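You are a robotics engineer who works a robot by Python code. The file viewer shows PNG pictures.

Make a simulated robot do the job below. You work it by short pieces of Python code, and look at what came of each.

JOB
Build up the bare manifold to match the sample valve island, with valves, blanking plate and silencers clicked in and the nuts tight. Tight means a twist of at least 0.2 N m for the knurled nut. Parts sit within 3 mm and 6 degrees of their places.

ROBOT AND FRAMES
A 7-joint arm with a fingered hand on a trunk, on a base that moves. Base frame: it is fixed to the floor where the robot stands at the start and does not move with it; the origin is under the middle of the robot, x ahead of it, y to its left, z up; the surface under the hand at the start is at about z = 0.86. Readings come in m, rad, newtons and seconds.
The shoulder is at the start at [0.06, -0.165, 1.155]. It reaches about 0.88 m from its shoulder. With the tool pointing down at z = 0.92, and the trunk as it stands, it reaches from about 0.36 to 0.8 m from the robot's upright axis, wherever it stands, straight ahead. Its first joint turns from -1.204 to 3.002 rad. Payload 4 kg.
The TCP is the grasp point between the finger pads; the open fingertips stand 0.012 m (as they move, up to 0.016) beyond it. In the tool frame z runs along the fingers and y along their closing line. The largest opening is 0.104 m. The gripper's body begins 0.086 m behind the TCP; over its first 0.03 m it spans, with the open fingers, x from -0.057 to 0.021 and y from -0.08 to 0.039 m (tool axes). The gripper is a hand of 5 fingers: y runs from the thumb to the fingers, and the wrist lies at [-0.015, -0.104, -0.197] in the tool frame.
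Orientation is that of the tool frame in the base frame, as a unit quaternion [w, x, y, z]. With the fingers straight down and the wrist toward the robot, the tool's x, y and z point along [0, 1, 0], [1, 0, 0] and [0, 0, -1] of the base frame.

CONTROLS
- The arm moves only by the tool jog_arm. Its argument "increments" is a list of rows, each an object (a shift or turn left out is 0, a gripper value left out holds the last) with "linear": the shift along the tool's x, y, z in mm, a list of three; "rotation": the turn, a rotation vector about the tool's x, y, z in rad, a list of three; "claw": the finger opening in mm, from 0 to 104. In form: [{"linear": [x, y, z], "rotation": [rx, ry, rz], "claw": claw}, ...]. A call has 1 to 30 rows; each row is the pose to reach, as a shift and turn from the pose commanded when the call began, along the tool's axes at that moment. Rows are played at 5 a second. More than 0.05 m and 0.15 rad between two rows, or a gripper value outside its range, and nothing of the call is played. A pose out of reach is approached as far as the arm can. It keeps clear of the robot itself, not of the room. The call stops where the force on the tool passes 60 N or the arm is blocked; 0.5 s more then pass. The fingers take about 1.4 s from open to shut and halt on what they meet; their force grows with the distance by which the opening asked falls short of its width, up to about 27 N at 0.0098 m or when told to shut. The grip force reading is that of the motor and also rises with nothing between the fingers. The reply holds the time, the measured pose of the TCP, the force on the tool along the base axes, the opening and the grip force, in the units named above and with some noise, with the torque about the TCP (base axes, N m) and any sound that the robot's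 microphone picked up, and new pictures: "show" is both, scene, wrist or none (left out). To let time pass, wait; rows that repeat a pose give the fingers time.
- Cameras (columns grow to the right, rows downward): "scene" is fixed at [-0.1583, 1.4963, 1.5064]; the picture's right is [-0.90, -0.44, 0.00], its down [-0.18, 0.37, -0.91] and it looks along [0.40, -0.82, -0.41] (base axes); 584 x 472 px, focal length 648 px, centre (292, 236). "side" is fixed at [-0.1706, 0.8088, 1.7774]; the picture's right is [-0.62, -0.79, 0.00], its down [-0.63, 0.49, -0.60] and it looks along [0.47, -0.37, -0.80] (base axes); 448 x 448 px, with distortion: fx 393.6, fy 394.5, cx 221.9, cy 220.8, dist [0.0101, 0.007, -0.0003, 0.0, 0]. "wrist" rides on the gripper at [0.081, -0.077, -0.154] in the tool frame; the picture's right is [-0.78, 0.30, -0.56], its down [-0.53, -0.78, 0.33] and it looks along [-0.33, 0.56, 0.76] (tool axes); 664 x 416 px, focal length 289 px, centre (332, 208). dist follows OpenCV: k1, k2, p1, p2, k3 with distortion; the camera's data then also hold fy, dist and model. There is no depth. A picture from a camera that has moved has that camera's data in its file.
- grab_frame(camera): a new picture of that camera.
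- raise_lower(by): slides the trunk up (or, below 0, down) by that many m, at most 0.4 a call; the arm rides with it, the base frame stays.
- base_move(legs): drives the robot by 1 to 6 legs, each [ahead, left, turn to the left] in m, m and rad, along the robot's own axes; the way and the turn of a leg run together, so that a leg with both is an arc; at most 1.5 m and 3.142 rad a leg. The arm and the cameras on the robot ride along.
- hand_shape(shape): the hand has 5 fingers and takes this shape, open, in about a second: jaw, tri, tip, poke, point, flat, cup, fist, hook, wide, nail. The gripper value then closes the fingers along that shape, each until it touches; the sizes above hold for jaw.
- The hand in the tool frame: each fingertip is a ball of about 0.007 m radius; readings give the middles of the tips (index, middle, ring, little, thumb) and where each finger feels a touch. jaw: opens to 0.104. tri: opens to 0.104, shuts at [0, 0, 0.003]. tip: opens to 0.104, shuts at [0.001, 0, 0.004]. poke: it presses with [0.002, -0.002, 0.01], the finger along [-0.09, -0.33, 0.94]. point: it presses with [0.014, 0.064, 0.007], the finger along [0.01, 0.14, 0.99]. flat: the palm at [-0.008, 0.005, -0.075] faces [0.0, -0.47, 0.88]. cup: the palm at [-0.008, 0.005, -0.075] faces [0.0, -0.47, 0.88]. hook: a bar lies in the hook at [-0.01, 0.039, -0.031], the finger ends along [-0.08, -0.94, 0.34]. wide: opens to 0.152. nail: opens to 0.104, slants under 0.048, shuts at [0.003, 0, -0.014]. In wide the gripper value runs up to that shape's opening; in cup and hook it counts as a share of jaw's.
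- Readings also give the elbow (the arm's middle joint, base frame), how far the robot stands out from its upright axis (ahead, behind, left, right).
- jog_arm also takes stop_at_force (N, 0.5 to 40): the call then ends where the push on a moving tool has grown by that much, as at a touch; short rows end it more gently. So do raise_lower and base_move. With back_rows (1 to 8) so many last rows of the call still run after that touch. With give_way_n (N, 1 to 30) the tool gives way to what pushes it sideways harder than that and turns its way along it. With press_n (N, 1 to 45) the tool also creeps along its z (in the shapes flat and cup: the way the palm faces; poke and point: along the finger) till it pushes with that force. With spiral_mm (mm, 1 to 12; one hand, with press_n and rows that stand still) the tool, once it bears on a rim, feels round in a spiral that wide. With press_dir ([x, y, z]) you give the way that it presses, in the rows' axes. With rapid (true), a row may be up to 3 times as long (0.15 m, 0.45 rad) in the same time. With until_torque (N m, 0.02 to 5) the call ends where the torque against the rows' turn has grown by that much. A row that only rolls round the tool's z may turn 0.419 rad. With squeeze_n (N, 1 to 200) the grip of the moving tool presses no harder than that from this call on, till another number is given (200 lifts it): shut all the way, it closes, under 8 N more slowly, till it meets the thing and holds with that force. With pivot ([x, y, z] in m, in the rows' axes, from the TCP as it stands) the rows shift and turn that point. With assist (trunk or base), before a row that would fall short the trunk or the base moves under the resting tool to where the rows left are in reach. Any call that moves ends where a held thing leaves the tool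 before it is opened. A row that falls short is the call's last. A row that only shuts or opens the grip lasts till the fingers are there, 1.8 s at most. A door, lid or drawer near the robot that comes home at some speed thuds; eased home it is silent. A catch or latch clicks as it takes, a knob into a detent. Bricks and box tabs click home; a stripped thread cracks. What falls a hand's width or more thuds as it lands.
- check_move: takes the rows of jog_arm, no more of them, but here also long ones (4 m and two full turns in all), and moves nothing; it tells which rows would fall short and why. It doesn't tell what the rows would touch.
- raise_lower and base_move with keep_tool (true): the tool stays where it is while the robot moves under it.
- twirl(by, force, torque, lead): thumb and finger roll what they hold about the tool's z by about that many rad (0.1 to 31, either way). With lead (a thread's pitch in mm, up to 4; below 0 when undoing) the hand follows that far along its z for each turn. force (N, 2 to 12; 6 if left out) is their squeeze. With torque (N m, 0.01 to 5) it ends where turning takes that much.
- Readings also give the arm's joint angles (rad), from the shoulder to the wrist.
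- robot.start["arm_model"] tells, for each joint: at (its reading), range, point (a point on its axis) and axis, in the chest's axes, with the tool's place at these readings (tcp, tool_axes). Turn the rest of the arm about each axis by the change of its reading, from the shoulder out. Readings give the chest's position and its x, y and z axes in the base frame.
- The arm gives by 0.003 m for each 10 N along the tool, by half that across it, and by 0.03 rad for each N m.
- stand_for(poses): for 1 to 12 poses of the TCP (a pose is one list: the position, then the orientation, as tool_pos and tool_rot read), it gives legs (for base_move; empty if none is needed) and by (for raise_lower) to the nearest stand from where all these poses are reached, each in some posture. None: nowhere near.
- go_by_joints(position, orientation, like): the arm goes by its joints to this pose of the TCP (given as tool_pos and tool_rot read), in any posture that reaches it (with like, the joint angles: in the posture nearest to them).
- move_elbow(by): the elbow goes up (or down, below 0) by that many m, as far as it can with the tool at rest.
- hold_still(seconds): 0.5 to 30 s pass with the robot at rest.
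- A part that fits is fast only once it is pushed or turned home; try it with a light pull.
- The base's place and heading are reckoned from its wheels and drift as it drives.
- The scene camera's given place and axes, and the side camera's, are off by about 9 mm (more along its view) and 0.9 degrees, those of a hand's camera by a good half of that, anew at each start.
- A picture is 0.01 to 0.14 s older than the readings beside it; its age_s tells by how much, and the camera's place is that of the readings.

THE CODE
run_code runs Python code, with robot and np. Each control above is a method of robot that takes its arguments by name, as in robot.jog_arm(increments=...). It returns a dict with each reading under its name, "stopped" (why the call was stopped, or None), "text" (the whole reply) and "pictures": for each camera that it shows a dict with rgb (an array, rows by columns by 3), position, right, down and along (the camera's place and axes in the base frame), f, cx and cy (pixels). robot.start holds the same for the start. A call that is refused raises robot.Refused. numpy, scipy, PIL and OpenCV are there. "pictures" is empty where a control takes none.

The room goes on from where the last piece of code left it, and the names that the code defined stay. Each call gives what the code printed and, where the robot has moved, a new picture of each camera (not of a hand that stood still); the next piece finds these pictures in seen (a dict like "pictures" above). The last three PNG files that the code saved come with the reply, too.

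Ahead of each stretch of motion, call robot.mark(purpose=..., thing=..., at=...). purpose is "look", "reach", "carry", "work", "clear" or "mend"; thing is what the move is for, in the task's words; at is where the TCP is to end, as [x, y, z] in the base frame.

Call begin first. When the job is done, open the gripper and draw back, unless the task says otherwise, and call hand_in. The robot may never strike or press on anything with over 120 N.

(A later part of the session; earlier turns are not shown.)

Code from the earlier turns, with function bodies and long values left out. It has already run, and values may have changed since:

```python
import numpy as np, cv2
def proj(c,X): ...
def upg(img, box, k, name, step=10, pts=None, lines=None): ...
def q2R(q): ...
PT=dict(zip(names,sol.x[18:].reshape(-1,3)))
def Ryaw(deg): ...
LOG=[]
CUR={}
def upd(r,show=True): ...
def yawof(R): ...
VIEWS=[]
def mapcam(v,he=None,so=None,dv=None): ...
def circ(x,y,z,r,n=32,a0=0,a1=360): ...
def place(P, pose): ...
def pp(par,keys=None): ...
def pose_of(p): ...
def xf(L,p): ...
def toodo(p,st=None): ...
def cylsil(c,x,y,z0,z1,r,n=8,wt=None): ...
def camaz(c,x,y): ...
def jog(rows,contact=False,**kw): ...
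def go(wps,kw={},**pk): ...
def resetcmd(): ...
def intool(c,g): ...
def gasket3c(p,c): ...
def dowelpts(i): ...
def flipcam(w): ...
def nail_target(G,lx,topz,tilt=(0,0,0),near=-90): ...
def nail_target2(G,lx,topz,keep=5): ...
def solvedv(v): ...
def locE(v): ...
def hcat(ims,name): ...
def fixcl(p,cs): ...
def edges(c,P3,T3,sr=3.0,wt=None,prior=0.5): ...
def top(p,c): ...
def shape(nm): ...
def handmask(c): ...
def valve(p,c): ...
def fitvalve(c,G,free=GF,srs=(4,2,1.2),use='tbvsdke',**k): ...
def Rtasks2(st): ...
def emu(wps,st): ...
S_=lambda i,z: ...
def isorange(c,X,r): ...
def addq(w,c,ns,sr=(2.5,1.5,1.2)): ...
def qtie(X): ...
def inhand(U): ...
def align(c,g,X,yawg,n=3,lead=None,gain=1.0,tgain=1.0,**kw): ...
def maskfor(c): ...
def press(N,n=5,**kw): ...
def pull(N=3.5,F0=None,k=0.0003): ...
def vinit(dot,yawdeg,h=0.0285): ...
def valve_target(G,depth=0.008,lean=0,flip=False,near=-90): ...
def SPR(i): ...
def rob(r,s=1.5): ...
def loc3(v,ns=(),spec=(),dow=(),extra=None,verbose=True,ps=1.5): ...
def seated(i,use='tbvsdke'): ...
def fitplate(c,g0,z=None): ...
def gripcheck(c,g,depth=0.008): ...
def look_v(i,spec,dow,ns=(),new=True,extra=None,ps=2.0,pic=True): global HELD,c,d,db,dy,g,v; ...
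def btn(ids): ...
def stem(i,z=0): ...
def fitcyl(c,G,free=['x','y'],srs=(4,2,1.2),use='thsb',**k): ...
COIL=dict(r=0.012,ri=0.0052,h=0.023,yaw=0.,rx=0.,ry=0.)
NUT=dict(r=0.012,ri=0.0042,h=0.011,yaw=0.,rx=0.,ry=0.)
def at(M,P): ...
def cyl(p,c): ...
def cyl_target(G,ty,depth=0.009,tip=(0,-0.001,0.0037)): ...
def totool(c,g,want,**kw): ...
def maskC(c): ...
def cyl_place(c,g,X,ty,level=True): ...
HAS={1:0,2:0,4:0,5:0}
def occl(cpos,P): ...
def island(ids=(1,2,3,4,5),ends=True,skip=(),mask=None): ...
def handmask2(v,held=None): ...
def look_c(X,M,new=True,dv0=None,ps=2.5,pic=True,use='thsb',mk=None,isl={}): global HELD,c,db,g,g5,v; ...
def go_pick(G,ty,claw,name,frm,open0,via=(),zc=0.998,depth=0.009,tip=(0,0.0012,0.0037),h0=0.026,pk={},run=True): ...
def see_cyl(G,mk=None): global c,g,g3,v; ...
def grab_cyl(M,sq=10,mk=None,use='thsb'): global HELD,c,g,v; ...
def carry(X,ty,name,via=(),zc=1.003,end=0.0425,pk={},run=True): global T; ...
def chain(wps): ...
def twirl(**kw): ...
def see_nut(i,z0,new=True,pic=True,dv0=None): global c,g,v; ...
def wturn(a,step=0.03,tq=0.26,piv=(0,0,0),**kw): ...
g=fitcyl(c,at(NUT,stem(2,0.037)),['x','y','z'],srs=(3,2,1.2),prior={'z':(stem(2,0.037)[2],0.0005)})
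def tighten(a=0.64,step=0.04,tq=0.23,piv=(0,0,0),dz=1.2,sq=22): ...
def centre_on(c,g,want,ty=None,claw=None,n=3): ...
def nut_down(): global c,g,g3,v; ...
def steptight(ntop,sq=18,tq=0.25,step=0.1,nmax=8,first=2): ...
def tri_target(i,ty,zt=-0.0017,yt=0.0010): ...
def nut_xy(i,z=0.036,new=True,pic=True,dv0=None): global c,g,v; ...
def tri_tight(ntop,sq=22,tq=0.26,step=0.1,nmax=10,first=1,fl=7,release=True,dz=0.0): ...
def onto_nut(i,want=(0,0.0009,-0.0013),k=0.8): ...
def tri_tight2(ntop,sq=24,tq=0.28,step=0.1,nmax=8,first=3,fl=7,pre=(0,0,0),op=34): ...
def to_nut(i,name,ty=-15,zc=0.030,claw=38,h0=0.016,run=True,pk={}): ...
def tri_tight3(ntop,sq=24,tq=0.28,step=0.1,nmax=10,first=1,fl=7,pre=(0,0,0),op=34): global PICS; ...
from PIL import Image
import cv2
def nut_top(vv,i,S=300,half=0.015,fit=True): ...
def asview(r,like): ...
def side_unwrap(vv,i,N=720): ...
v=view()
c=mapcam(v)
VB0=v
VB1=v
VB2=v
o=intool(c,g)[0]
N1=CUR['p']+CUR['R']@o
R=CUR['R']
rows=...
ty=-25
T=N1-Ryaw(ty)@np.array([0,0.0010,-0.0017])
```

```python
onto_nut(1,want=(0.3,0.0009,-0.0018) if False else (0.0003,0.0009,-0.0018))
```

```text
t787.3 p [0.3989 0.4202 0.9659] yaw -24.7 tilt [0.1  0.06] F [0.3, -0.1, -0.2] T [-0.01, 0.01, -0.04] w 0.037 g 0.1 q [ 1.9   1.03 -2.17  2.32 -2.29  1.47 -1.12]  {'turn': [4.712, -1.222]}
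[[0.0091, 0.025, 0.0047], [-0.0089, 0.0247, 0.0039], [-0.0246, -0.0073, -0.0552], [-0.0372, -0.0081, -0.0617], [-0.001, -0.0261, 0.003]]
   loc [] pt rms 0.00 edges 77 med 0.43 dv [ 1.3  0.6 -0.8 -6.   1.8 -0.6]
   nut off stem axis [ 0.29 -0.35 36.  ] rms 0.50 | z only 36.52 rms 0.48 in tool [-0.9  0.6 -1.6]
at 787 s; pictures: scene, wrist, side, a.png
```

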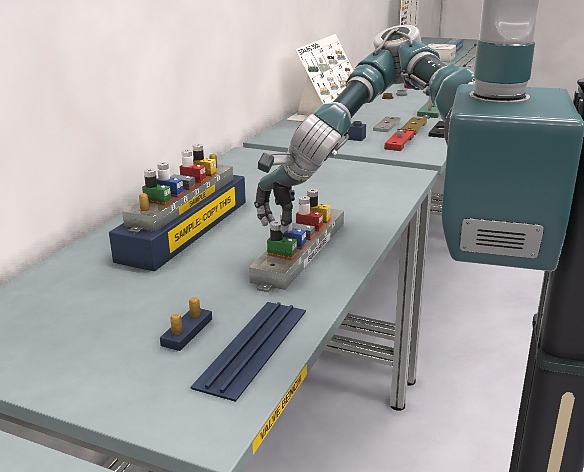

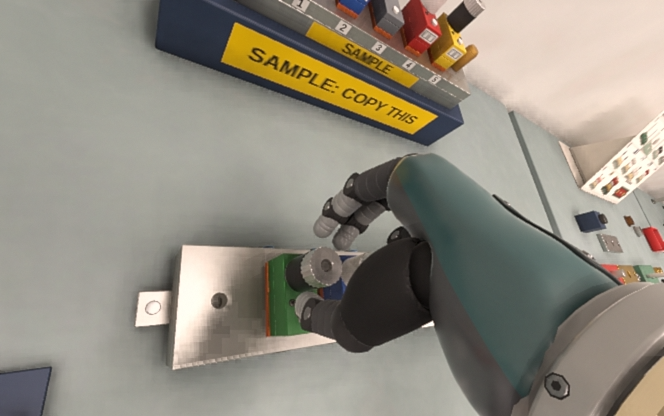

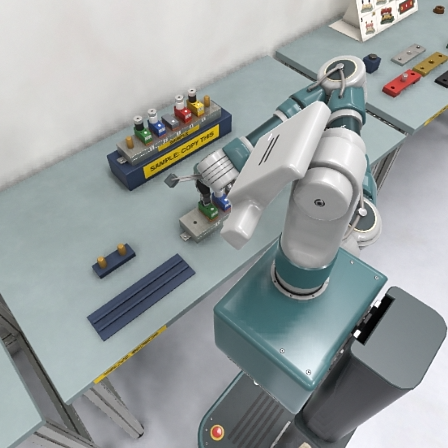

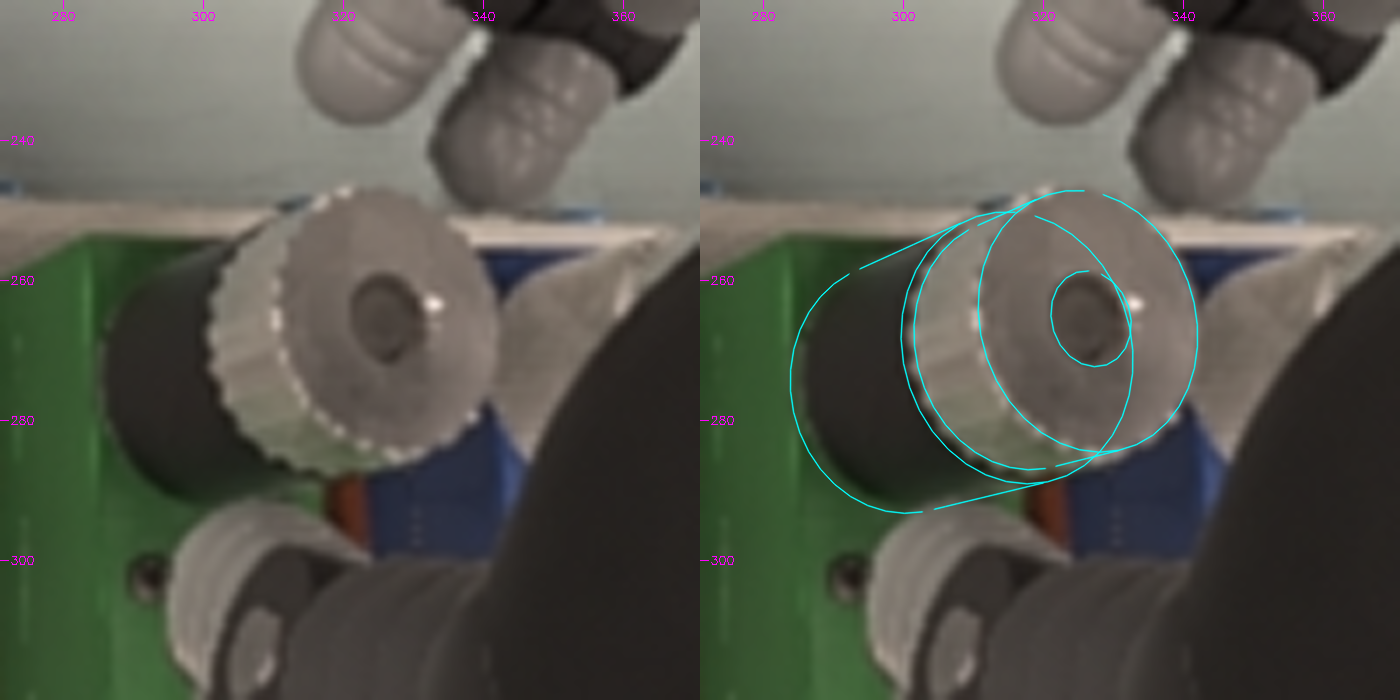

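```python
def tri_tight4(ntop,sq=22,nmax=14,first=0.2,fl=7,pre=(0,0,0),op=34):
    global PICS
    rows=[{'linear':[float(x) for x in pre],'claw':28}]+[{'linear':[float(x) for x in pre],'claw':0}]*2
    r0=jog(rows,squeeze_n=sq,show='wrist');out=[];a=0;why='nmax';PICS=[r0];T=Tp=0;hi=0
    ntop=np.array(ntop)-np.array(pre)/1000
    for k in range(nmax):
        hi=max(hi,(T+Tp)/2,T-0.02);da=first if k==0 else (0.1 if hi<0.165 else 0.05);n=max(1,int(round(da/0.05)))
        r=robot.jog_arm(increments=[{'rotation':[0,0,da*(j+1)/n]} for j in range(n)],pivot=[float(ntop[0]),float(ntop[1]),0],show='wrist');a+=da;PICS.append(r)
        tp=np.array(r['fingertips'])*1000;out.append((a,r));Tp=T;T=r['ft_torque'][2];F=np.array(r['force'])
        if tp[4,2]<-1 or tp[4,1]>-8: why='slipped';break
        if (T+Tp>=0.49 and T>=0.23) or T>=0.29: why='torque';break
        if min(tp[0,2],tp[1,2],tp[4,2])<ntop[2]*1000+1.5: why='riding up';break
        if np.hypot(*F[:2])>fl: why='side force';break
        if r['stopped']: why='stopped';break
        if abs(tp[4,0])>7: why='thumb aside';break
    r2=r if why=='slipped' else robot.jog_arm(increments=[{'claw':op}],show='wrist');PICS.append(r2)
    for a,r in out:
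        tp=np.array(r['fingertips'])*1000;print('  a %.2f yaw %.1f T'%(a,yawof(q2R(r['tool_rot']))),r['ft_torque'],'F',r['force'],'idx',tp[0],'mid',tp[1],'th',tp[4],'g',r['grasp_force'],'p',r['tool_pos'],r.get('heard',''))
    print('   touch',out[-1][1].get('touch'));print('   ended by',why)
    upd(r2);CUR['claw']=op;resetcmd();return out
print(chain([(CUR['p'],-50),(CUR['p'],-80),(CUR['p'],-100)]))
ntop=intool(c,g)[0];V1=v
robot.mark(purpose="work",thing="knurled nut on the green valve (tighten)",at=[float(x) for x in CUR['p']])
out=tri_tight4(ntop,pre=(-0.9,-0.3,0.5))
nut_xy(1)
```

```text
every row is in reach
t789.4 p [0.3989 0.4196 0.965 ] yaw -24.7 tilt [0.1  0.06] F [-0.5, 0.4, 1.0] T [0.01, -0.01, -0.04] w 0.0158 g 22.0 q [ 1.89  1.03 -2.17  2.33 -2.3   1.47 -1.12]  {'mean force': [0.04, 0.13, -0.17], 'touch': [[0.0084, 0.0099, 0.0037], [-0.0067, 0.0104, 0.008], None, None, [0.0004, -0.0121, 0.003]], 'turn': [4.712, -1.222]}
  a 0.20 yaw -36.3 T [-0.05, -0.01, 0.05] F [1.6, 1.8, -1.0] idx [ 9.  13.4  3.9] mid [-10.3  13.2   4.5] th [ -3.2 -15.8   2.5] g 22.1 p [0.3994, 0.4208, 0.966] 
  a 0.30 yaw -41.8 T [-0.03, -0.01, 0.12] F [1.5, 3.1, 0.4] idx [10.6 13.1  3.7] mid [-10.3  13.2   4.5] th [ -3.2 -15.8   2.5] g 22.2 p [0.3992, 0.4206, 0.9658] 
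  a 0.40 yaw -47.3 T [0.06, -0.04, 0.21] F [1.7, 2.6, -0.5] idx [ 8.9 12.7  4. ] mid [-10.3  13.2   4.5] th [ -4.1 -15.7   1.9] g 21.9 p [0.3996, 0.4208, 0.9659] 
  a 0.45 yaw -50.0 T [0.03, -0.06, 0.31] F [2.6, 2.2, 0.2] idx [ 8.9 12.7  4. ] mid [-10.3  13.2   4.5] th [ -4.1 -15.7   1.9] g 22.0 p [0.3997, 0.4208, 0.966] 
   touch [[0.0057, 0.01, 0.0039], [-0.0069, 0.0119, 0.0048], None, None, [-0.0027, -0.0117, 0.0016]]
   ended by torque
t794.1 p [0.3994 0.4193 0.9649] yaw -50.6 tilt [ 0.12 -0.32] F [0.5, 0.9, -0.3] T [0.01, 0.01, -0.01] w 0.0354 g 0.2 q [ 1.85  0.87 -2.11  2.22 -2.06  1.7  -0.72]  {'mean force': [0.83, 0.69, -0.53], 'turn': [4.363, -1.745]}
   loc [] pt rms 0.00 edges 72 med 0.25 dv [ 1.3  0.1 -1.  -3.4  7.3  0.8]
   nut off stem axis [ 0.44 -0.25 36.  ] rms 0.48 | z only 36.17 rms 0.58 in tool [ 0.7  0.8 -2.1]
at 794 s; pictures: scene, wrist, side, a.png
```

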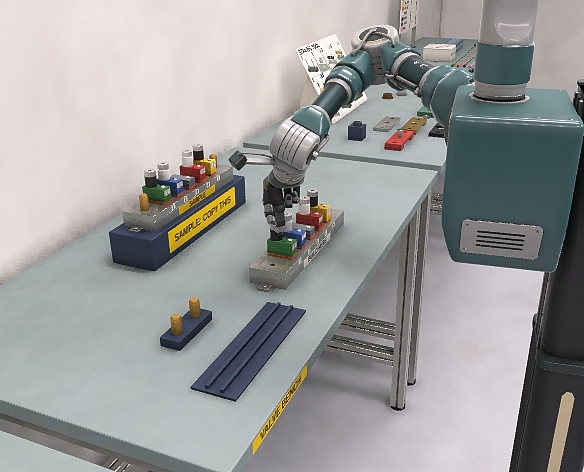

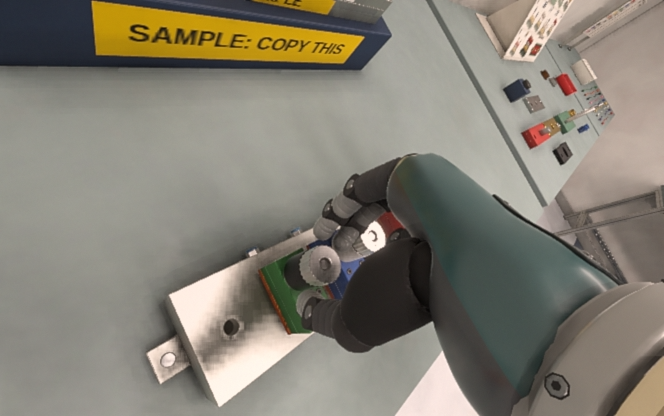

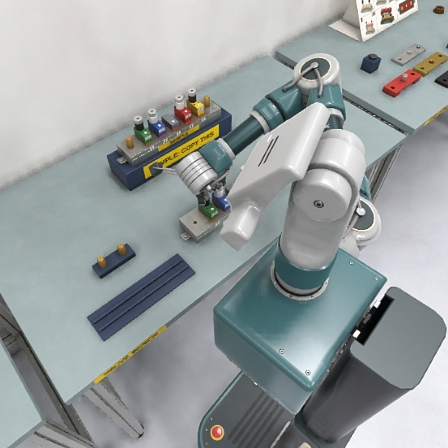

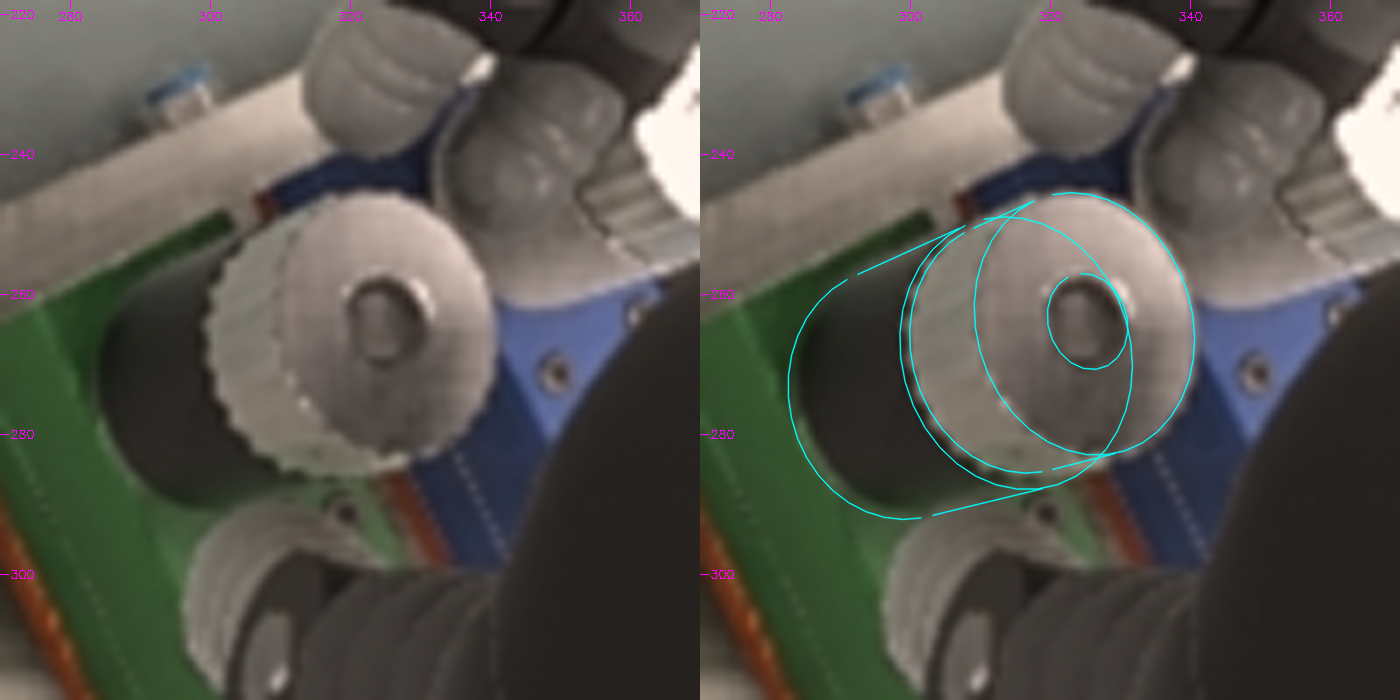

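```python
VV=[V1]+[asview(r,V1) for r in PICS[:-1]]+[v]
rows_=[]
for vv in VV:
    im,ca=side_unwrap(vv,1);gr=im.mean(2);hp=gr-cv2.GaussianBlur(gr,(0,0),sigmaX=12,sigmaY=0.1)
    az=np.arange(720)/2;w=np.exp(-(((az-ca+5+180)%360-180)/25)**2);o=[]
    for sl in (slice(14,36),slice(38,46)):
        prof=hp[sl].mean(0);s=np.sum(prof*w*np.exp(-1j*24*np.radians(az)));o.append('%4d %.1f'%(abs(s),(-np.degrees(np.angle(s))/24)%15))
    print(round(yawof(vv['tR']),1),'cam az %.0f'%ca,o)
    rows_.append(np.vstack([np.clip(im,0,255),np.dstack([np.clip(128+hp*6,0,255)]*3),np.zeros((4,720,3))]))
Image.fromarray(cv2.resize(np.vstack(rows_).astype(np.uint8)[:,20:380],None,fx=4,fy=1.7)).save('a.png')
```

```text
-24.7 cam az 108 [' 135 9.8', ' 464 11.8']
-24.7 cam az 109 [' 232 9.1', ' 372 11.4']
-36.3 cam az 97 [' 216 8.1', ' 488 10.9']
-41.8 cam az 91 [' 160 7.9', ' 524 11.3']
-47.3 cam az 86 [' 141 7.7', ' 385 11.5']
-50.0 cam az 84 [' 113 7.1', ' 351 10.5']
-50.6 cam az 83 ['  86 7.9', ' 469 10.7']
at 794 s; pictures: a.png
```

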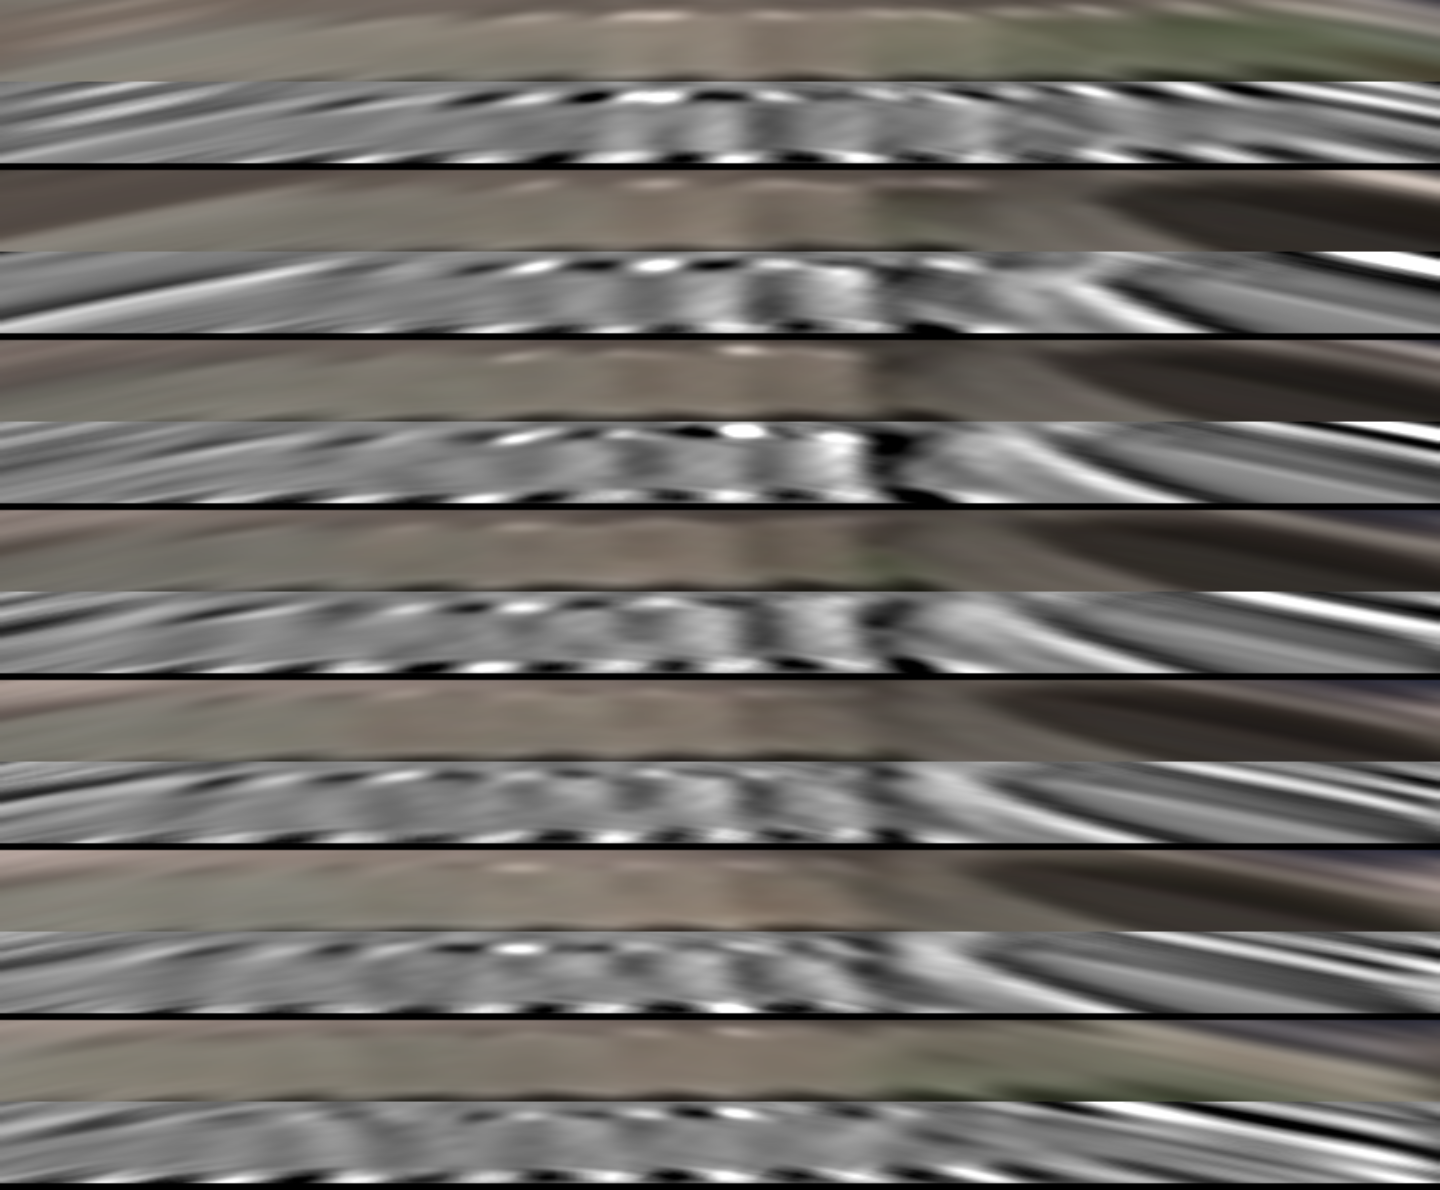

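```python
def top_unwrap(vv,i,N=720):
    cc=mapcam(vv,dv=vv.get('dv'));g0=at(NUT,stem(i,0.036));cc['mask']=maskC(cc)
    gg=fitcyl(cc,g0,['x','y'],srs=(4,3,2,1.2),use='th');X0=pose_of(gg)[:3]
    az=np.radians(np.arange(N)*360/N);rs=np.linspace(0.0035,0.0135,50)
    P=np.array([[X0[0]+r_*np.cos(a),X0[1]+r_*np.sin(a),X0[2]] for r_ in rs for a in az]);u=proj(cc,P).astype(np.float32)
    return cv2.remap(cc['avg'].astype(np.float32),u[:,0].reshape(50,N),u[:,1].reshape(50,N),cv2.INTER_CUBIC),camaz(cc,X0[0],X0[1])
def phases(ks,i,fn):
    rows_=[]
    for k in ks:
        vv=VIEWS[k];cc=mapcam(vv,dv=vv.get('dv'));u=proj(cc,stem(i,0.036)[None])[0]
        if not(15<u[0]<650 and 15<u[1]<400): continue
        im,ca=side_unwrap(vv,i);gr=im.mean(2);hp=gr-cv2.GaussianBlur(gr,(0,0),sigmaX=12,sigmaY=0.1)
        az=np.arange(720)/2;w=np.exp(-(((az-ca+180)%360-180)/25)**2);o=[]
        for sl in (slice(14,36),slice(38,46)):
            prof=hp[sl].mean(0);s=np.sum(prof*w*np.exp(-1j*24*np.radians(az)));o.append('%4d %.1f'%(abs(s),(-np.degrees(np.angle(s))/24)%15))
        tp,_=top_unwrap(vv,i);g2=tp.mean(2);h2=g2-cv2.GaussianBlur(g2,(0,0),sigmaX=12,sigmaY=0.1)
        # teeth on the far rim: sign taken from the contrast of nut against background
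        con=g2[30:36].mean(0)-g2[47:50].mean(0);con=cv2.GaussianBlur(con[None],(0,0),sigmaX=15)[0];w2=np.exp(-(((az-ca)%360-180)/70)**2)
        s=np.sum(h2[39:45].mean(0)*np.tanh(con/20)*w2*np.exp(-1j*24*np.radians(az)));o.append('rim %4d %.1f'%(abs(s),(-np.degrees(np.angle(s))/24)%15))
        print(k,np.round(vv['tp'],3),round(yawof(vv['tR']),1),np.round(u),'cam az %.0f'%ca,o)
        t=np.vstack([np.clip(tp,0,255),np.dstack([np.clip(128+h2*8,0,255)]*3),np.zeros((4,720,3))]).astype(np.uint8).copy();cv2.putText(t,str(k),(2,15),0,0.5,(255,0,255),1);rows_.append(t)
    Image.fromarray(cv2.resize(np.vstack(rows_),None,fx=2,fy=1.2)).save(fn)
print('st4');phases(range(154,164),4,'a.png')
print('st5');phases([159,160,161,162,163],5,'b.png')
print('st1');phases(range(len(VIEWS)-4,len(VIEWS)),1,'c.png')
for L in LOG:
    if 'strokes' in L: print(L['time'],np.round(L['tool_pos'],3),L.get('fingers rolled'),L['strokes'],L['stopped'],L.get('heard'))
```

```text
st4
154 [0.407 0.27  0.967] -15.0 [324. 265.] cam az 119 [' 143 11.9', ' 264 13.7', 'rim  509 3.2']
155 [0.408 0.268 0.966] -15.1 [323. 267.] cam az 118 [' 268 4.6', ' 224 5.4', 'rim  420 11.1']
156 [0.406 0.272 0.986] -15.0 [312. 270.] cam az 119 [' 168 3.9', ' 258 5.0', 'rim  227 9.3']
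157 [0.406 0.272 0.986] -15.0 [312. 270.] cam az 119 [' 174 3.7', ' 255 4.9', 'rim  218 9.5']
158 [0.406 0.27  0.965] -15.0 [326. 264.] cam az 120 [' 170 4.0', ' 236 4.7', 'rim   75 9.3']
159 [0.407 0.27  0.966] -48.1 [327. 264.] cam az 86 ['  35 3.8', ' 324 3.1', 'rim   77 12.7']
160 [0.405 0.221 0.981] -16.1 [246. 251.] cam az 137 [' 112 2.0', '  90 7.6', 'rim 1068 7.5']
161 [0.408 0.22  0.965] -16.3 [249. 249.] cam az 136 [' 155 1.3', '  67 12.8', 'rim 1295 6.6']
162 [0.41  0.221 0.967] -61.9 [269. 320.] cam az 55 [' 161 8.4', '  97 6.2', 'rim  635 6.2']
163 [0.409 0.223 0.965] -96.3 [310. 346.] cam az 11 ['  79 6.6', ' 205 4.6', 'rim  211 1.7']
st5
159 [0.407 0.27  0.966] -48.1 [375. 239.] cam az 88 [' 233 8.7', ' 286 6.6', 'rim  800 4.2']
160 [0.405 0.221 0.981] -16.1 [316. 264.] cam az 118 ['  89 5.3', ' 429 5.8', 'rim  130 9.7']
161 [0.408 0.22  0.965] -16.3 [325. 263.] cam az 117 [' 183 3.1', ' 528 5.4', 'rim  923 8.7']
162 [0.41  0.221 0.967] -61.9 [326. 264.] cam az 71 [' 146 11.0', ' 652 8.8', 'rim  943 10.9']
163 [0.409 0.223 0.965] -96.3 [326. 261.] cam az 38 [' 191 13.8', ' 423 2.2', 'rim 1180 5.5']
st1
176 [0.399 0.419 0.966] -30.4 [323. 266.] cam az 102 [' 170 9.4', ' 438 12.0', 'rim  179 14.8']
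177 [0.398 0.42  0.983] -24.7 [311. 268.] cam az 109 ['  89 9.6', ' 525 11.3', 'rim  738 0.9']
178 [0.399 0.42  0.966] -24.7 [326. 266.] cam az 108 [' 140 9.9', ' 463 11.8', 'rim  439 14.9']
179 [0.399 0.419 0.965] -50.6 [325. 265.] cam az 83 ['  82 8.1', ' 499 10.8', 'rim  351 14.5']
320.4 [0.402 0.371 0.972] 6.301 10 None None
387.8 [0.41  0.366 0.967] 14.382 21 None None
450.2 [0.402 0.37  0.966] 0.803 2 the twist at the wrist rose to the torque asked for None
519.3 [0.41  0.219 0.968] 17.541 24 None None
543.7 [0.42  0.213 0.966] 4.992 6 None None
590.1 [0.406 0.268 0.97 ] 5.986 9 None None
627.4 [0.407 0.27  0.967] 11.99 17 None None
652.2 [0.408 0.268 0.966] 2.496 4 None None
740.9 [0.4   0.419 0.971] 5.952 9 None None
781.1 [0.399 0.419 0.966] 13.334 19 it turns too hard, or the strokes slip, at about 0.15 N m None
at 794 s; pictures: a.png, b.png, c.png
```

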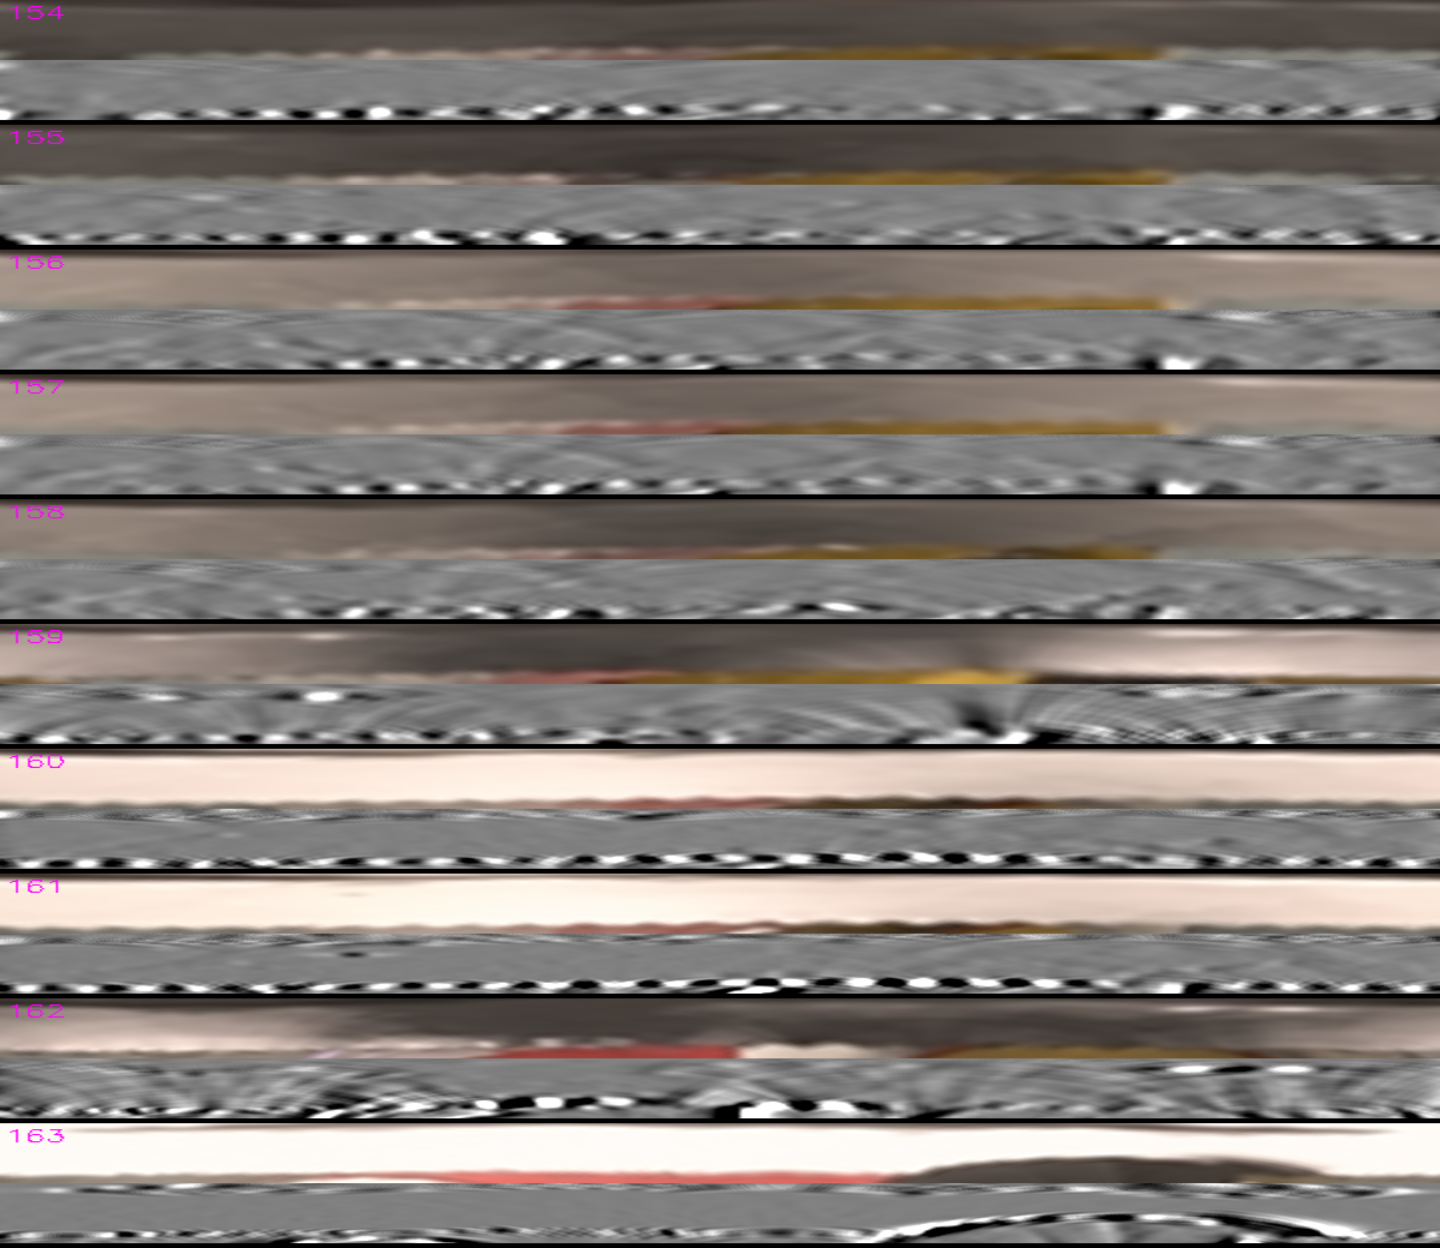

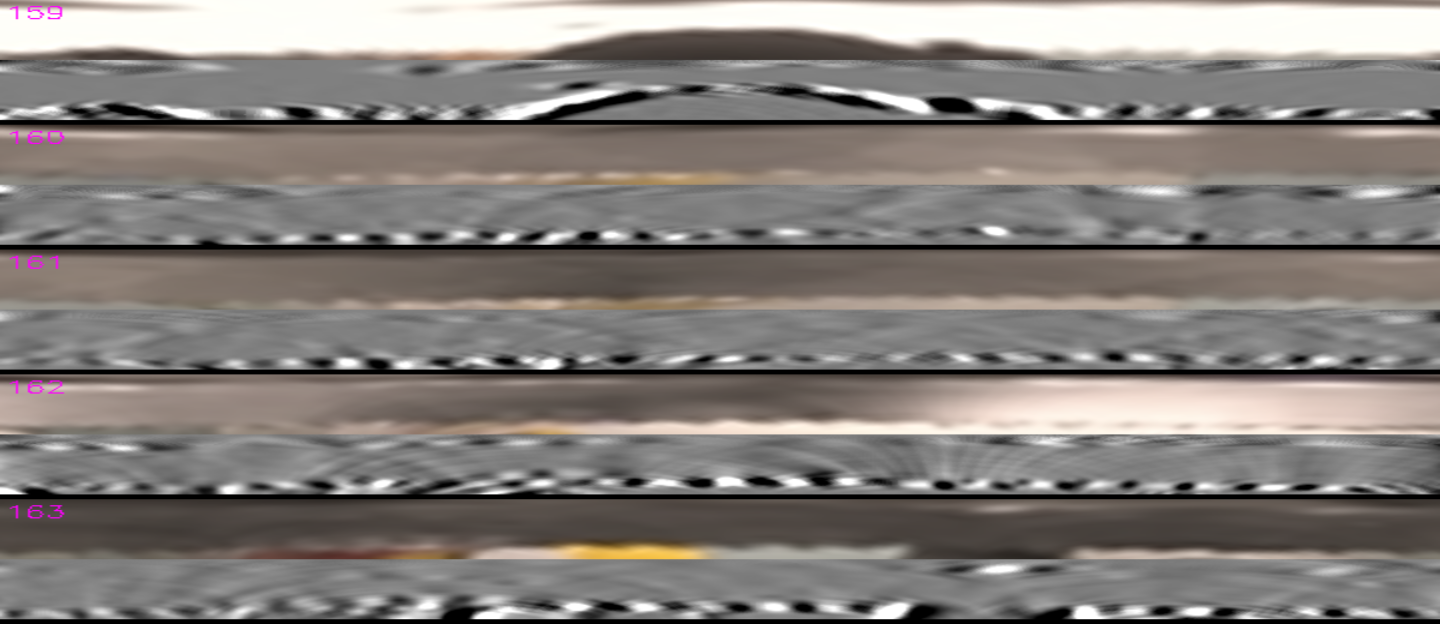

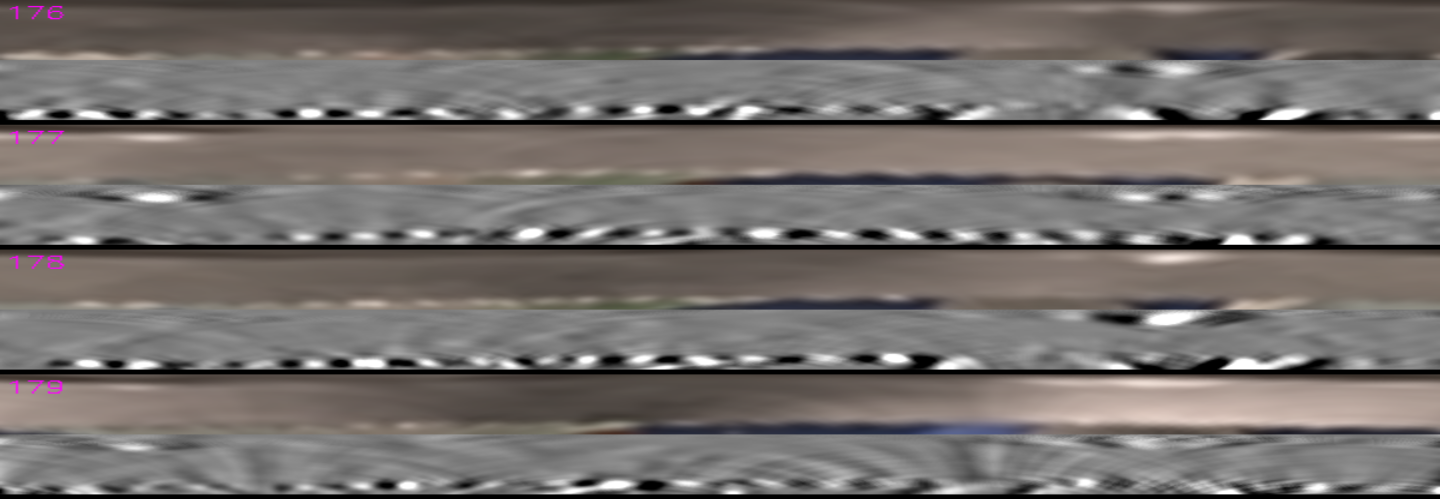

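```python
print(COIL,NUT)
a=upg(VB2['rgb'],(150,120,360,280),7,'a.png',step=20)
b=upg(VB1['rgb'],(150,130,360,290),7,'b.png',step=20)
```

```text
{'r': 0.013, 'ri': 0.0054, 'h': 0.024, 'yaw': 0.0, 'rx': 0.0, 'ry': 0.0, 'ns': 10} {'r': 0.012, 'ri': 0.0044, 'h': 0.012, 'yaw': 0.0, 'rx': 0.0, 'ry': 0.0, 'ns': 5}
at 794 s; pictures: a.png, b.png
```

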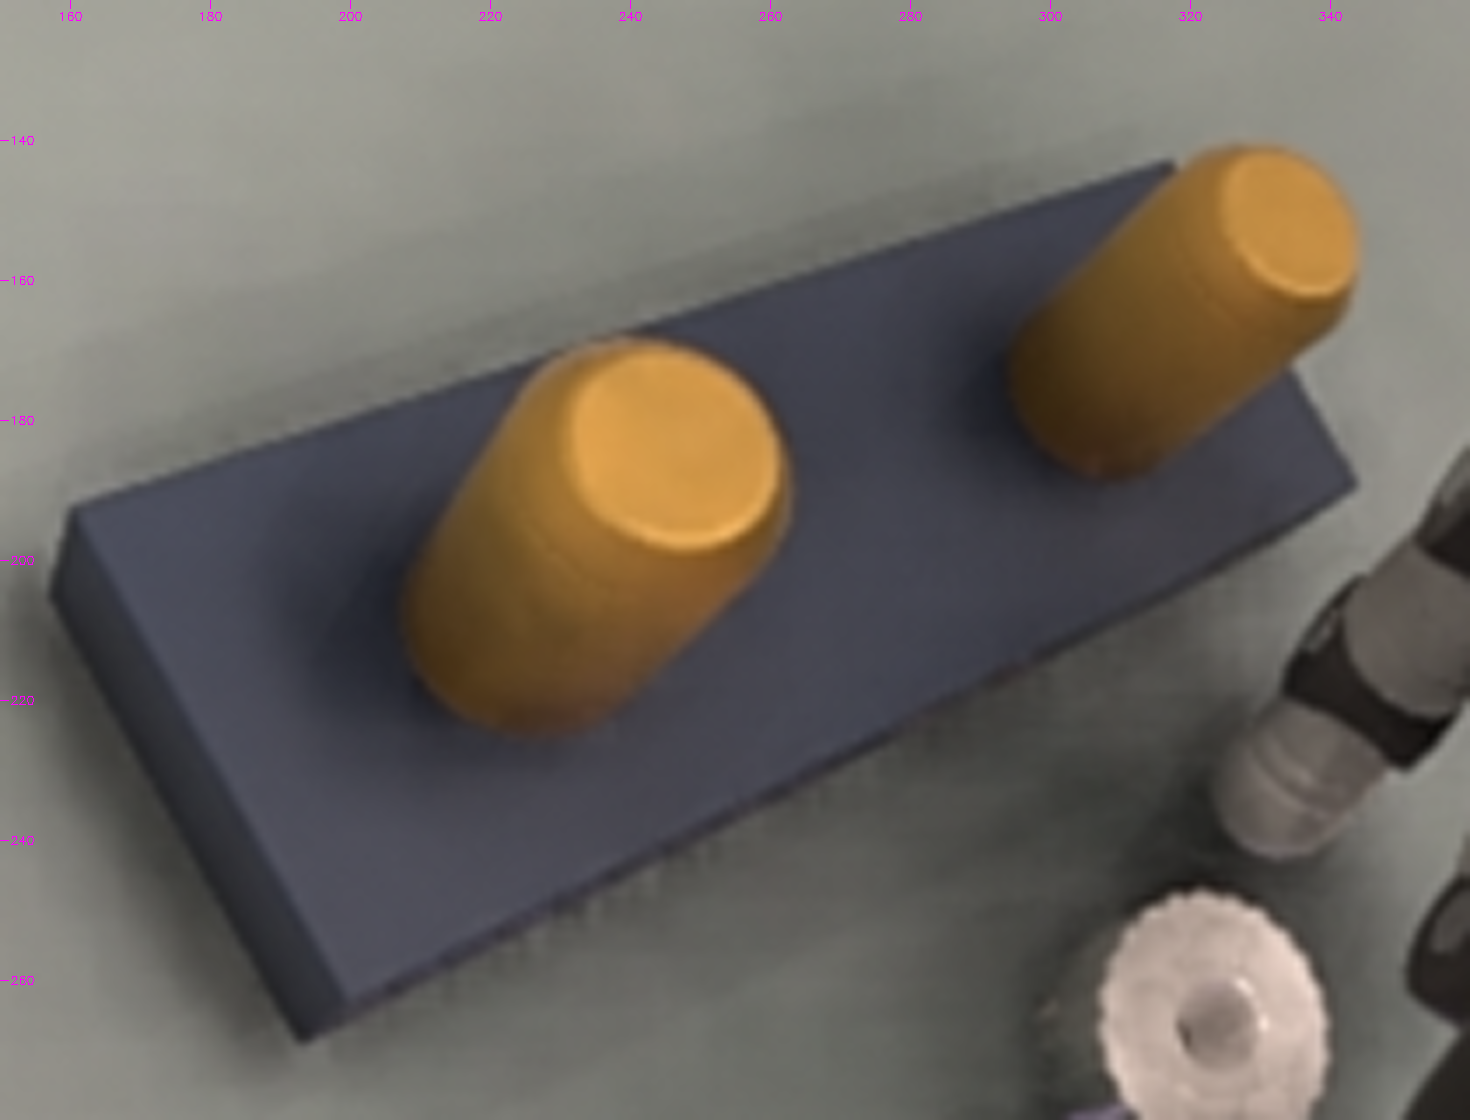

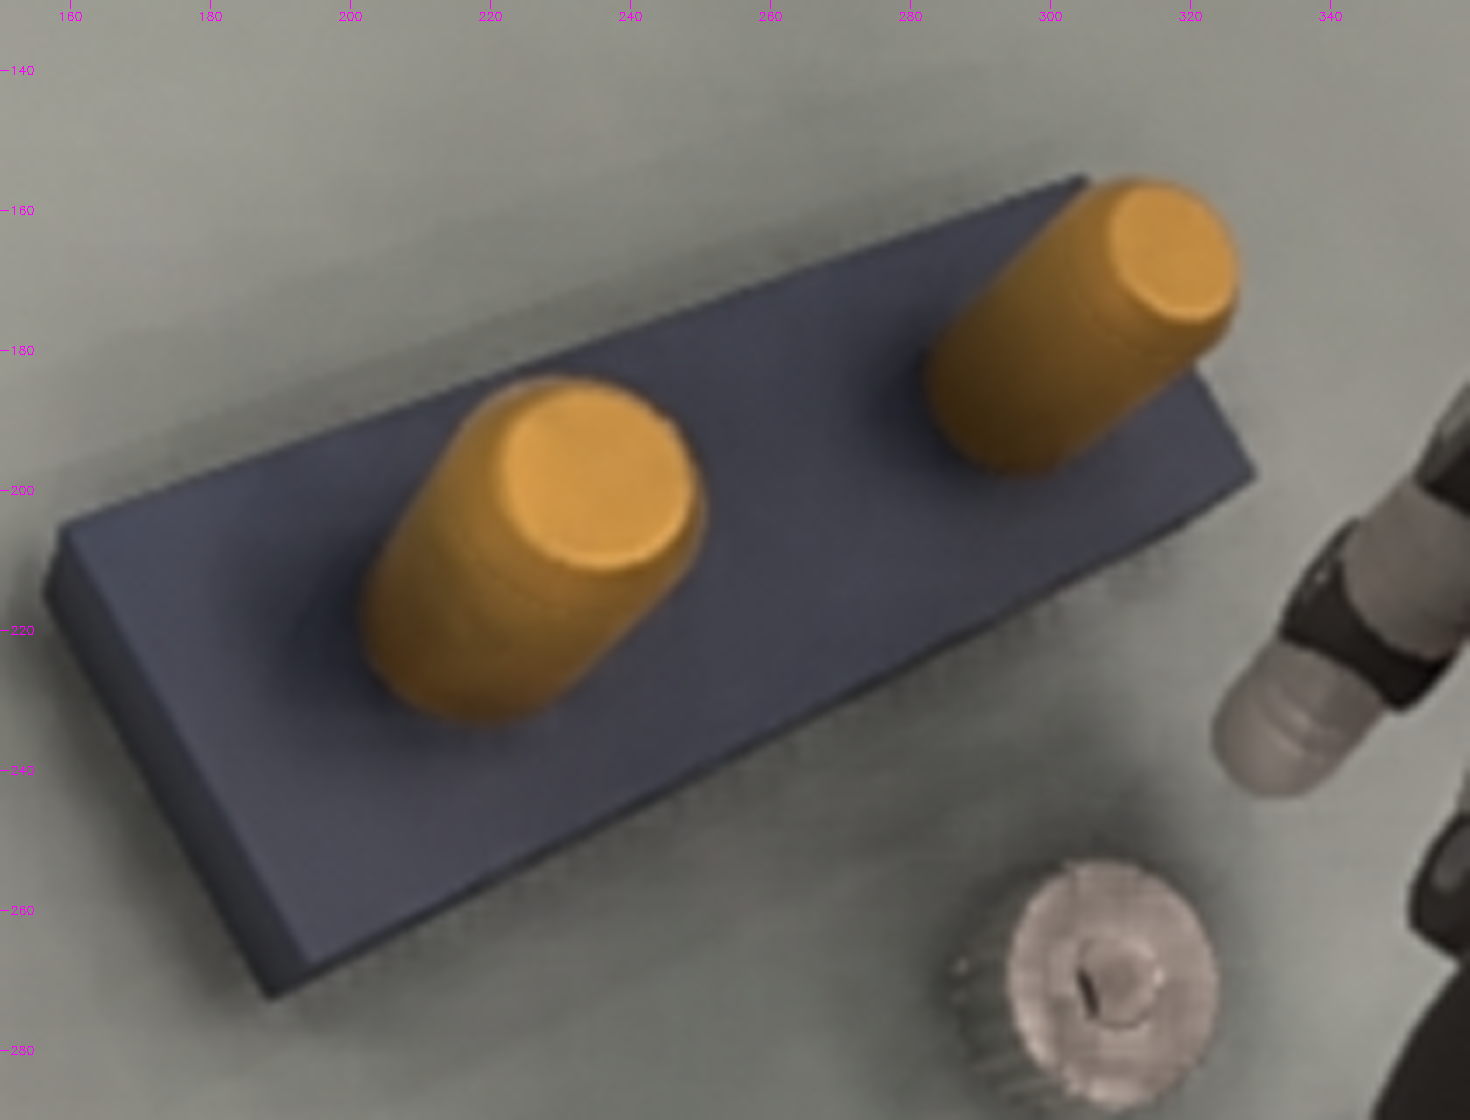

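```python
def cyl(p,c):
    _,R=place(np.zeros((1,3)),pose_of(p));cl=p['_cl'][id(c)] if '_cl' in p else R.T@(c['position']-pose_of(p)[:3])
    fc={'position':cl};az=camaz(fc,0,0);use=p.get('_use','thsb');L=[];ht=p.get('ht',0)
    if 't' in use and not ht: L.append(circ(0,0,0,p['r'],36)+(None,))
    if 'T' in use: L.append(circ(0,0,0,p['r'],20,az+95,az+265)+(None,))
    if 'h' in use: L.append(circ(0,0,0,p['ri'],20)+(None,))
    if 's' in use: L+=cylsil(fc,0,0,-p['h'],-ht,p['r'],p['ns'])
    if 'b' in use: L.append(circ(0,0,-p['h'],p['r'],18,az-80,az+80)+(None,))
    if 'e' in use: L.append(circ(0,0,-p['h']-p['hs'],p['rs'],12,az-70,az+70)+(None,))
    return xf(L,p)
SIL={'r':0.009,'ri':0.0066,'h':0.030,'ht':0.008,'hs':0.012,'rs':0.0045,'yaw':0.0,'rx':0.0,'ry':0.0,'ns':10}
cs=[mapcam(x) for x in (VB0,VB1,VB2)]
for cc in cs: cc['mask']=np.zeros(cc['avg'].shape[:2],bool)
GS={}
for k in('s1','s2'):
    G=at(SIL,PT[k]+[-0.001,-0.0005,0])
    g_=fitcyl(cs,G,['x','y'],srs=(5,3,2));g_=fitcyl(cs,g_,['x','y','z','r','ri','h'],srs=(3,2,1.2));pp(g_,['x','y','z','r','ri','h']);GS[k]=g_
    g5=fitcyl(cs,g_,['x','y','z','r','ri','h','rx','ry'],srs=(2,1.2));pp(g5,['x','y','z','r','ri','h','rx','ry'])
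upg(VB2['rgb'],(190,130,360,240),7,'a.png',lines=[proj(cs[2],l[0]) for k in GS for l in cyl(GS[k],cs[2])],step=20)
upg(VB0['rgb'],(190,210,320,290),9,'b.png',lines=[proj(cs[0],l[0]) for k in GS for l in cyl(GS[k],cs[0])],step=20)
```

```text
{'r': 9.46, 'ri': 6.74, 'h': 32.49, 'x': 435.87, 'y': 667.71, 'z': 913.39} rms 0.43 n 174 {'x': 0.09, 'y': 0.28, 'z': 0.31, 'r': 0.05, 'ri': 0.05, 'h': 0.2}
{'r': 9.48, 'ri': 6.63, 'h': 33.51, 'rx': -1.5, 'ry': -0.7, 'x': 435.72, 'y': 667.98, 'z': 913.71} rms 0.39 n 173 {'x': 0.1, 'y': 0.29, 'z': 0.32, 'r': 0.05, 'ri': 0.06, 'h': 0.5, 'rx': 0.71, 'ry': 0.25}
{'r': 9.54, 'ri': 7.17, 'h': 34.3, 'x': 433.96, 'y': 726.07, 'z': 911.63} rms 0.50 n 171 {'x': 0.14, 'y': 0.25, 'z': 0.51, 'r': 0.06, 'ri': 0.05, 'h': 0.26}
{'r': 9.64, 'ri': 7.06, 'h': 37.66, 'rx': -2.13, 'ry': -1.08, 'x': 433.85, 'y': 726.27, 'z': 911.96} rms 0.46 n 171 {'x': 0.15, 'y': 0.26, 'z': 0.54, 'r': 0.07, 'ri': 0.06, 'h': 1.3, 'rx': 0.69, 'ry': 0.39}
at 794 s; pictures: a.png, b.png
```

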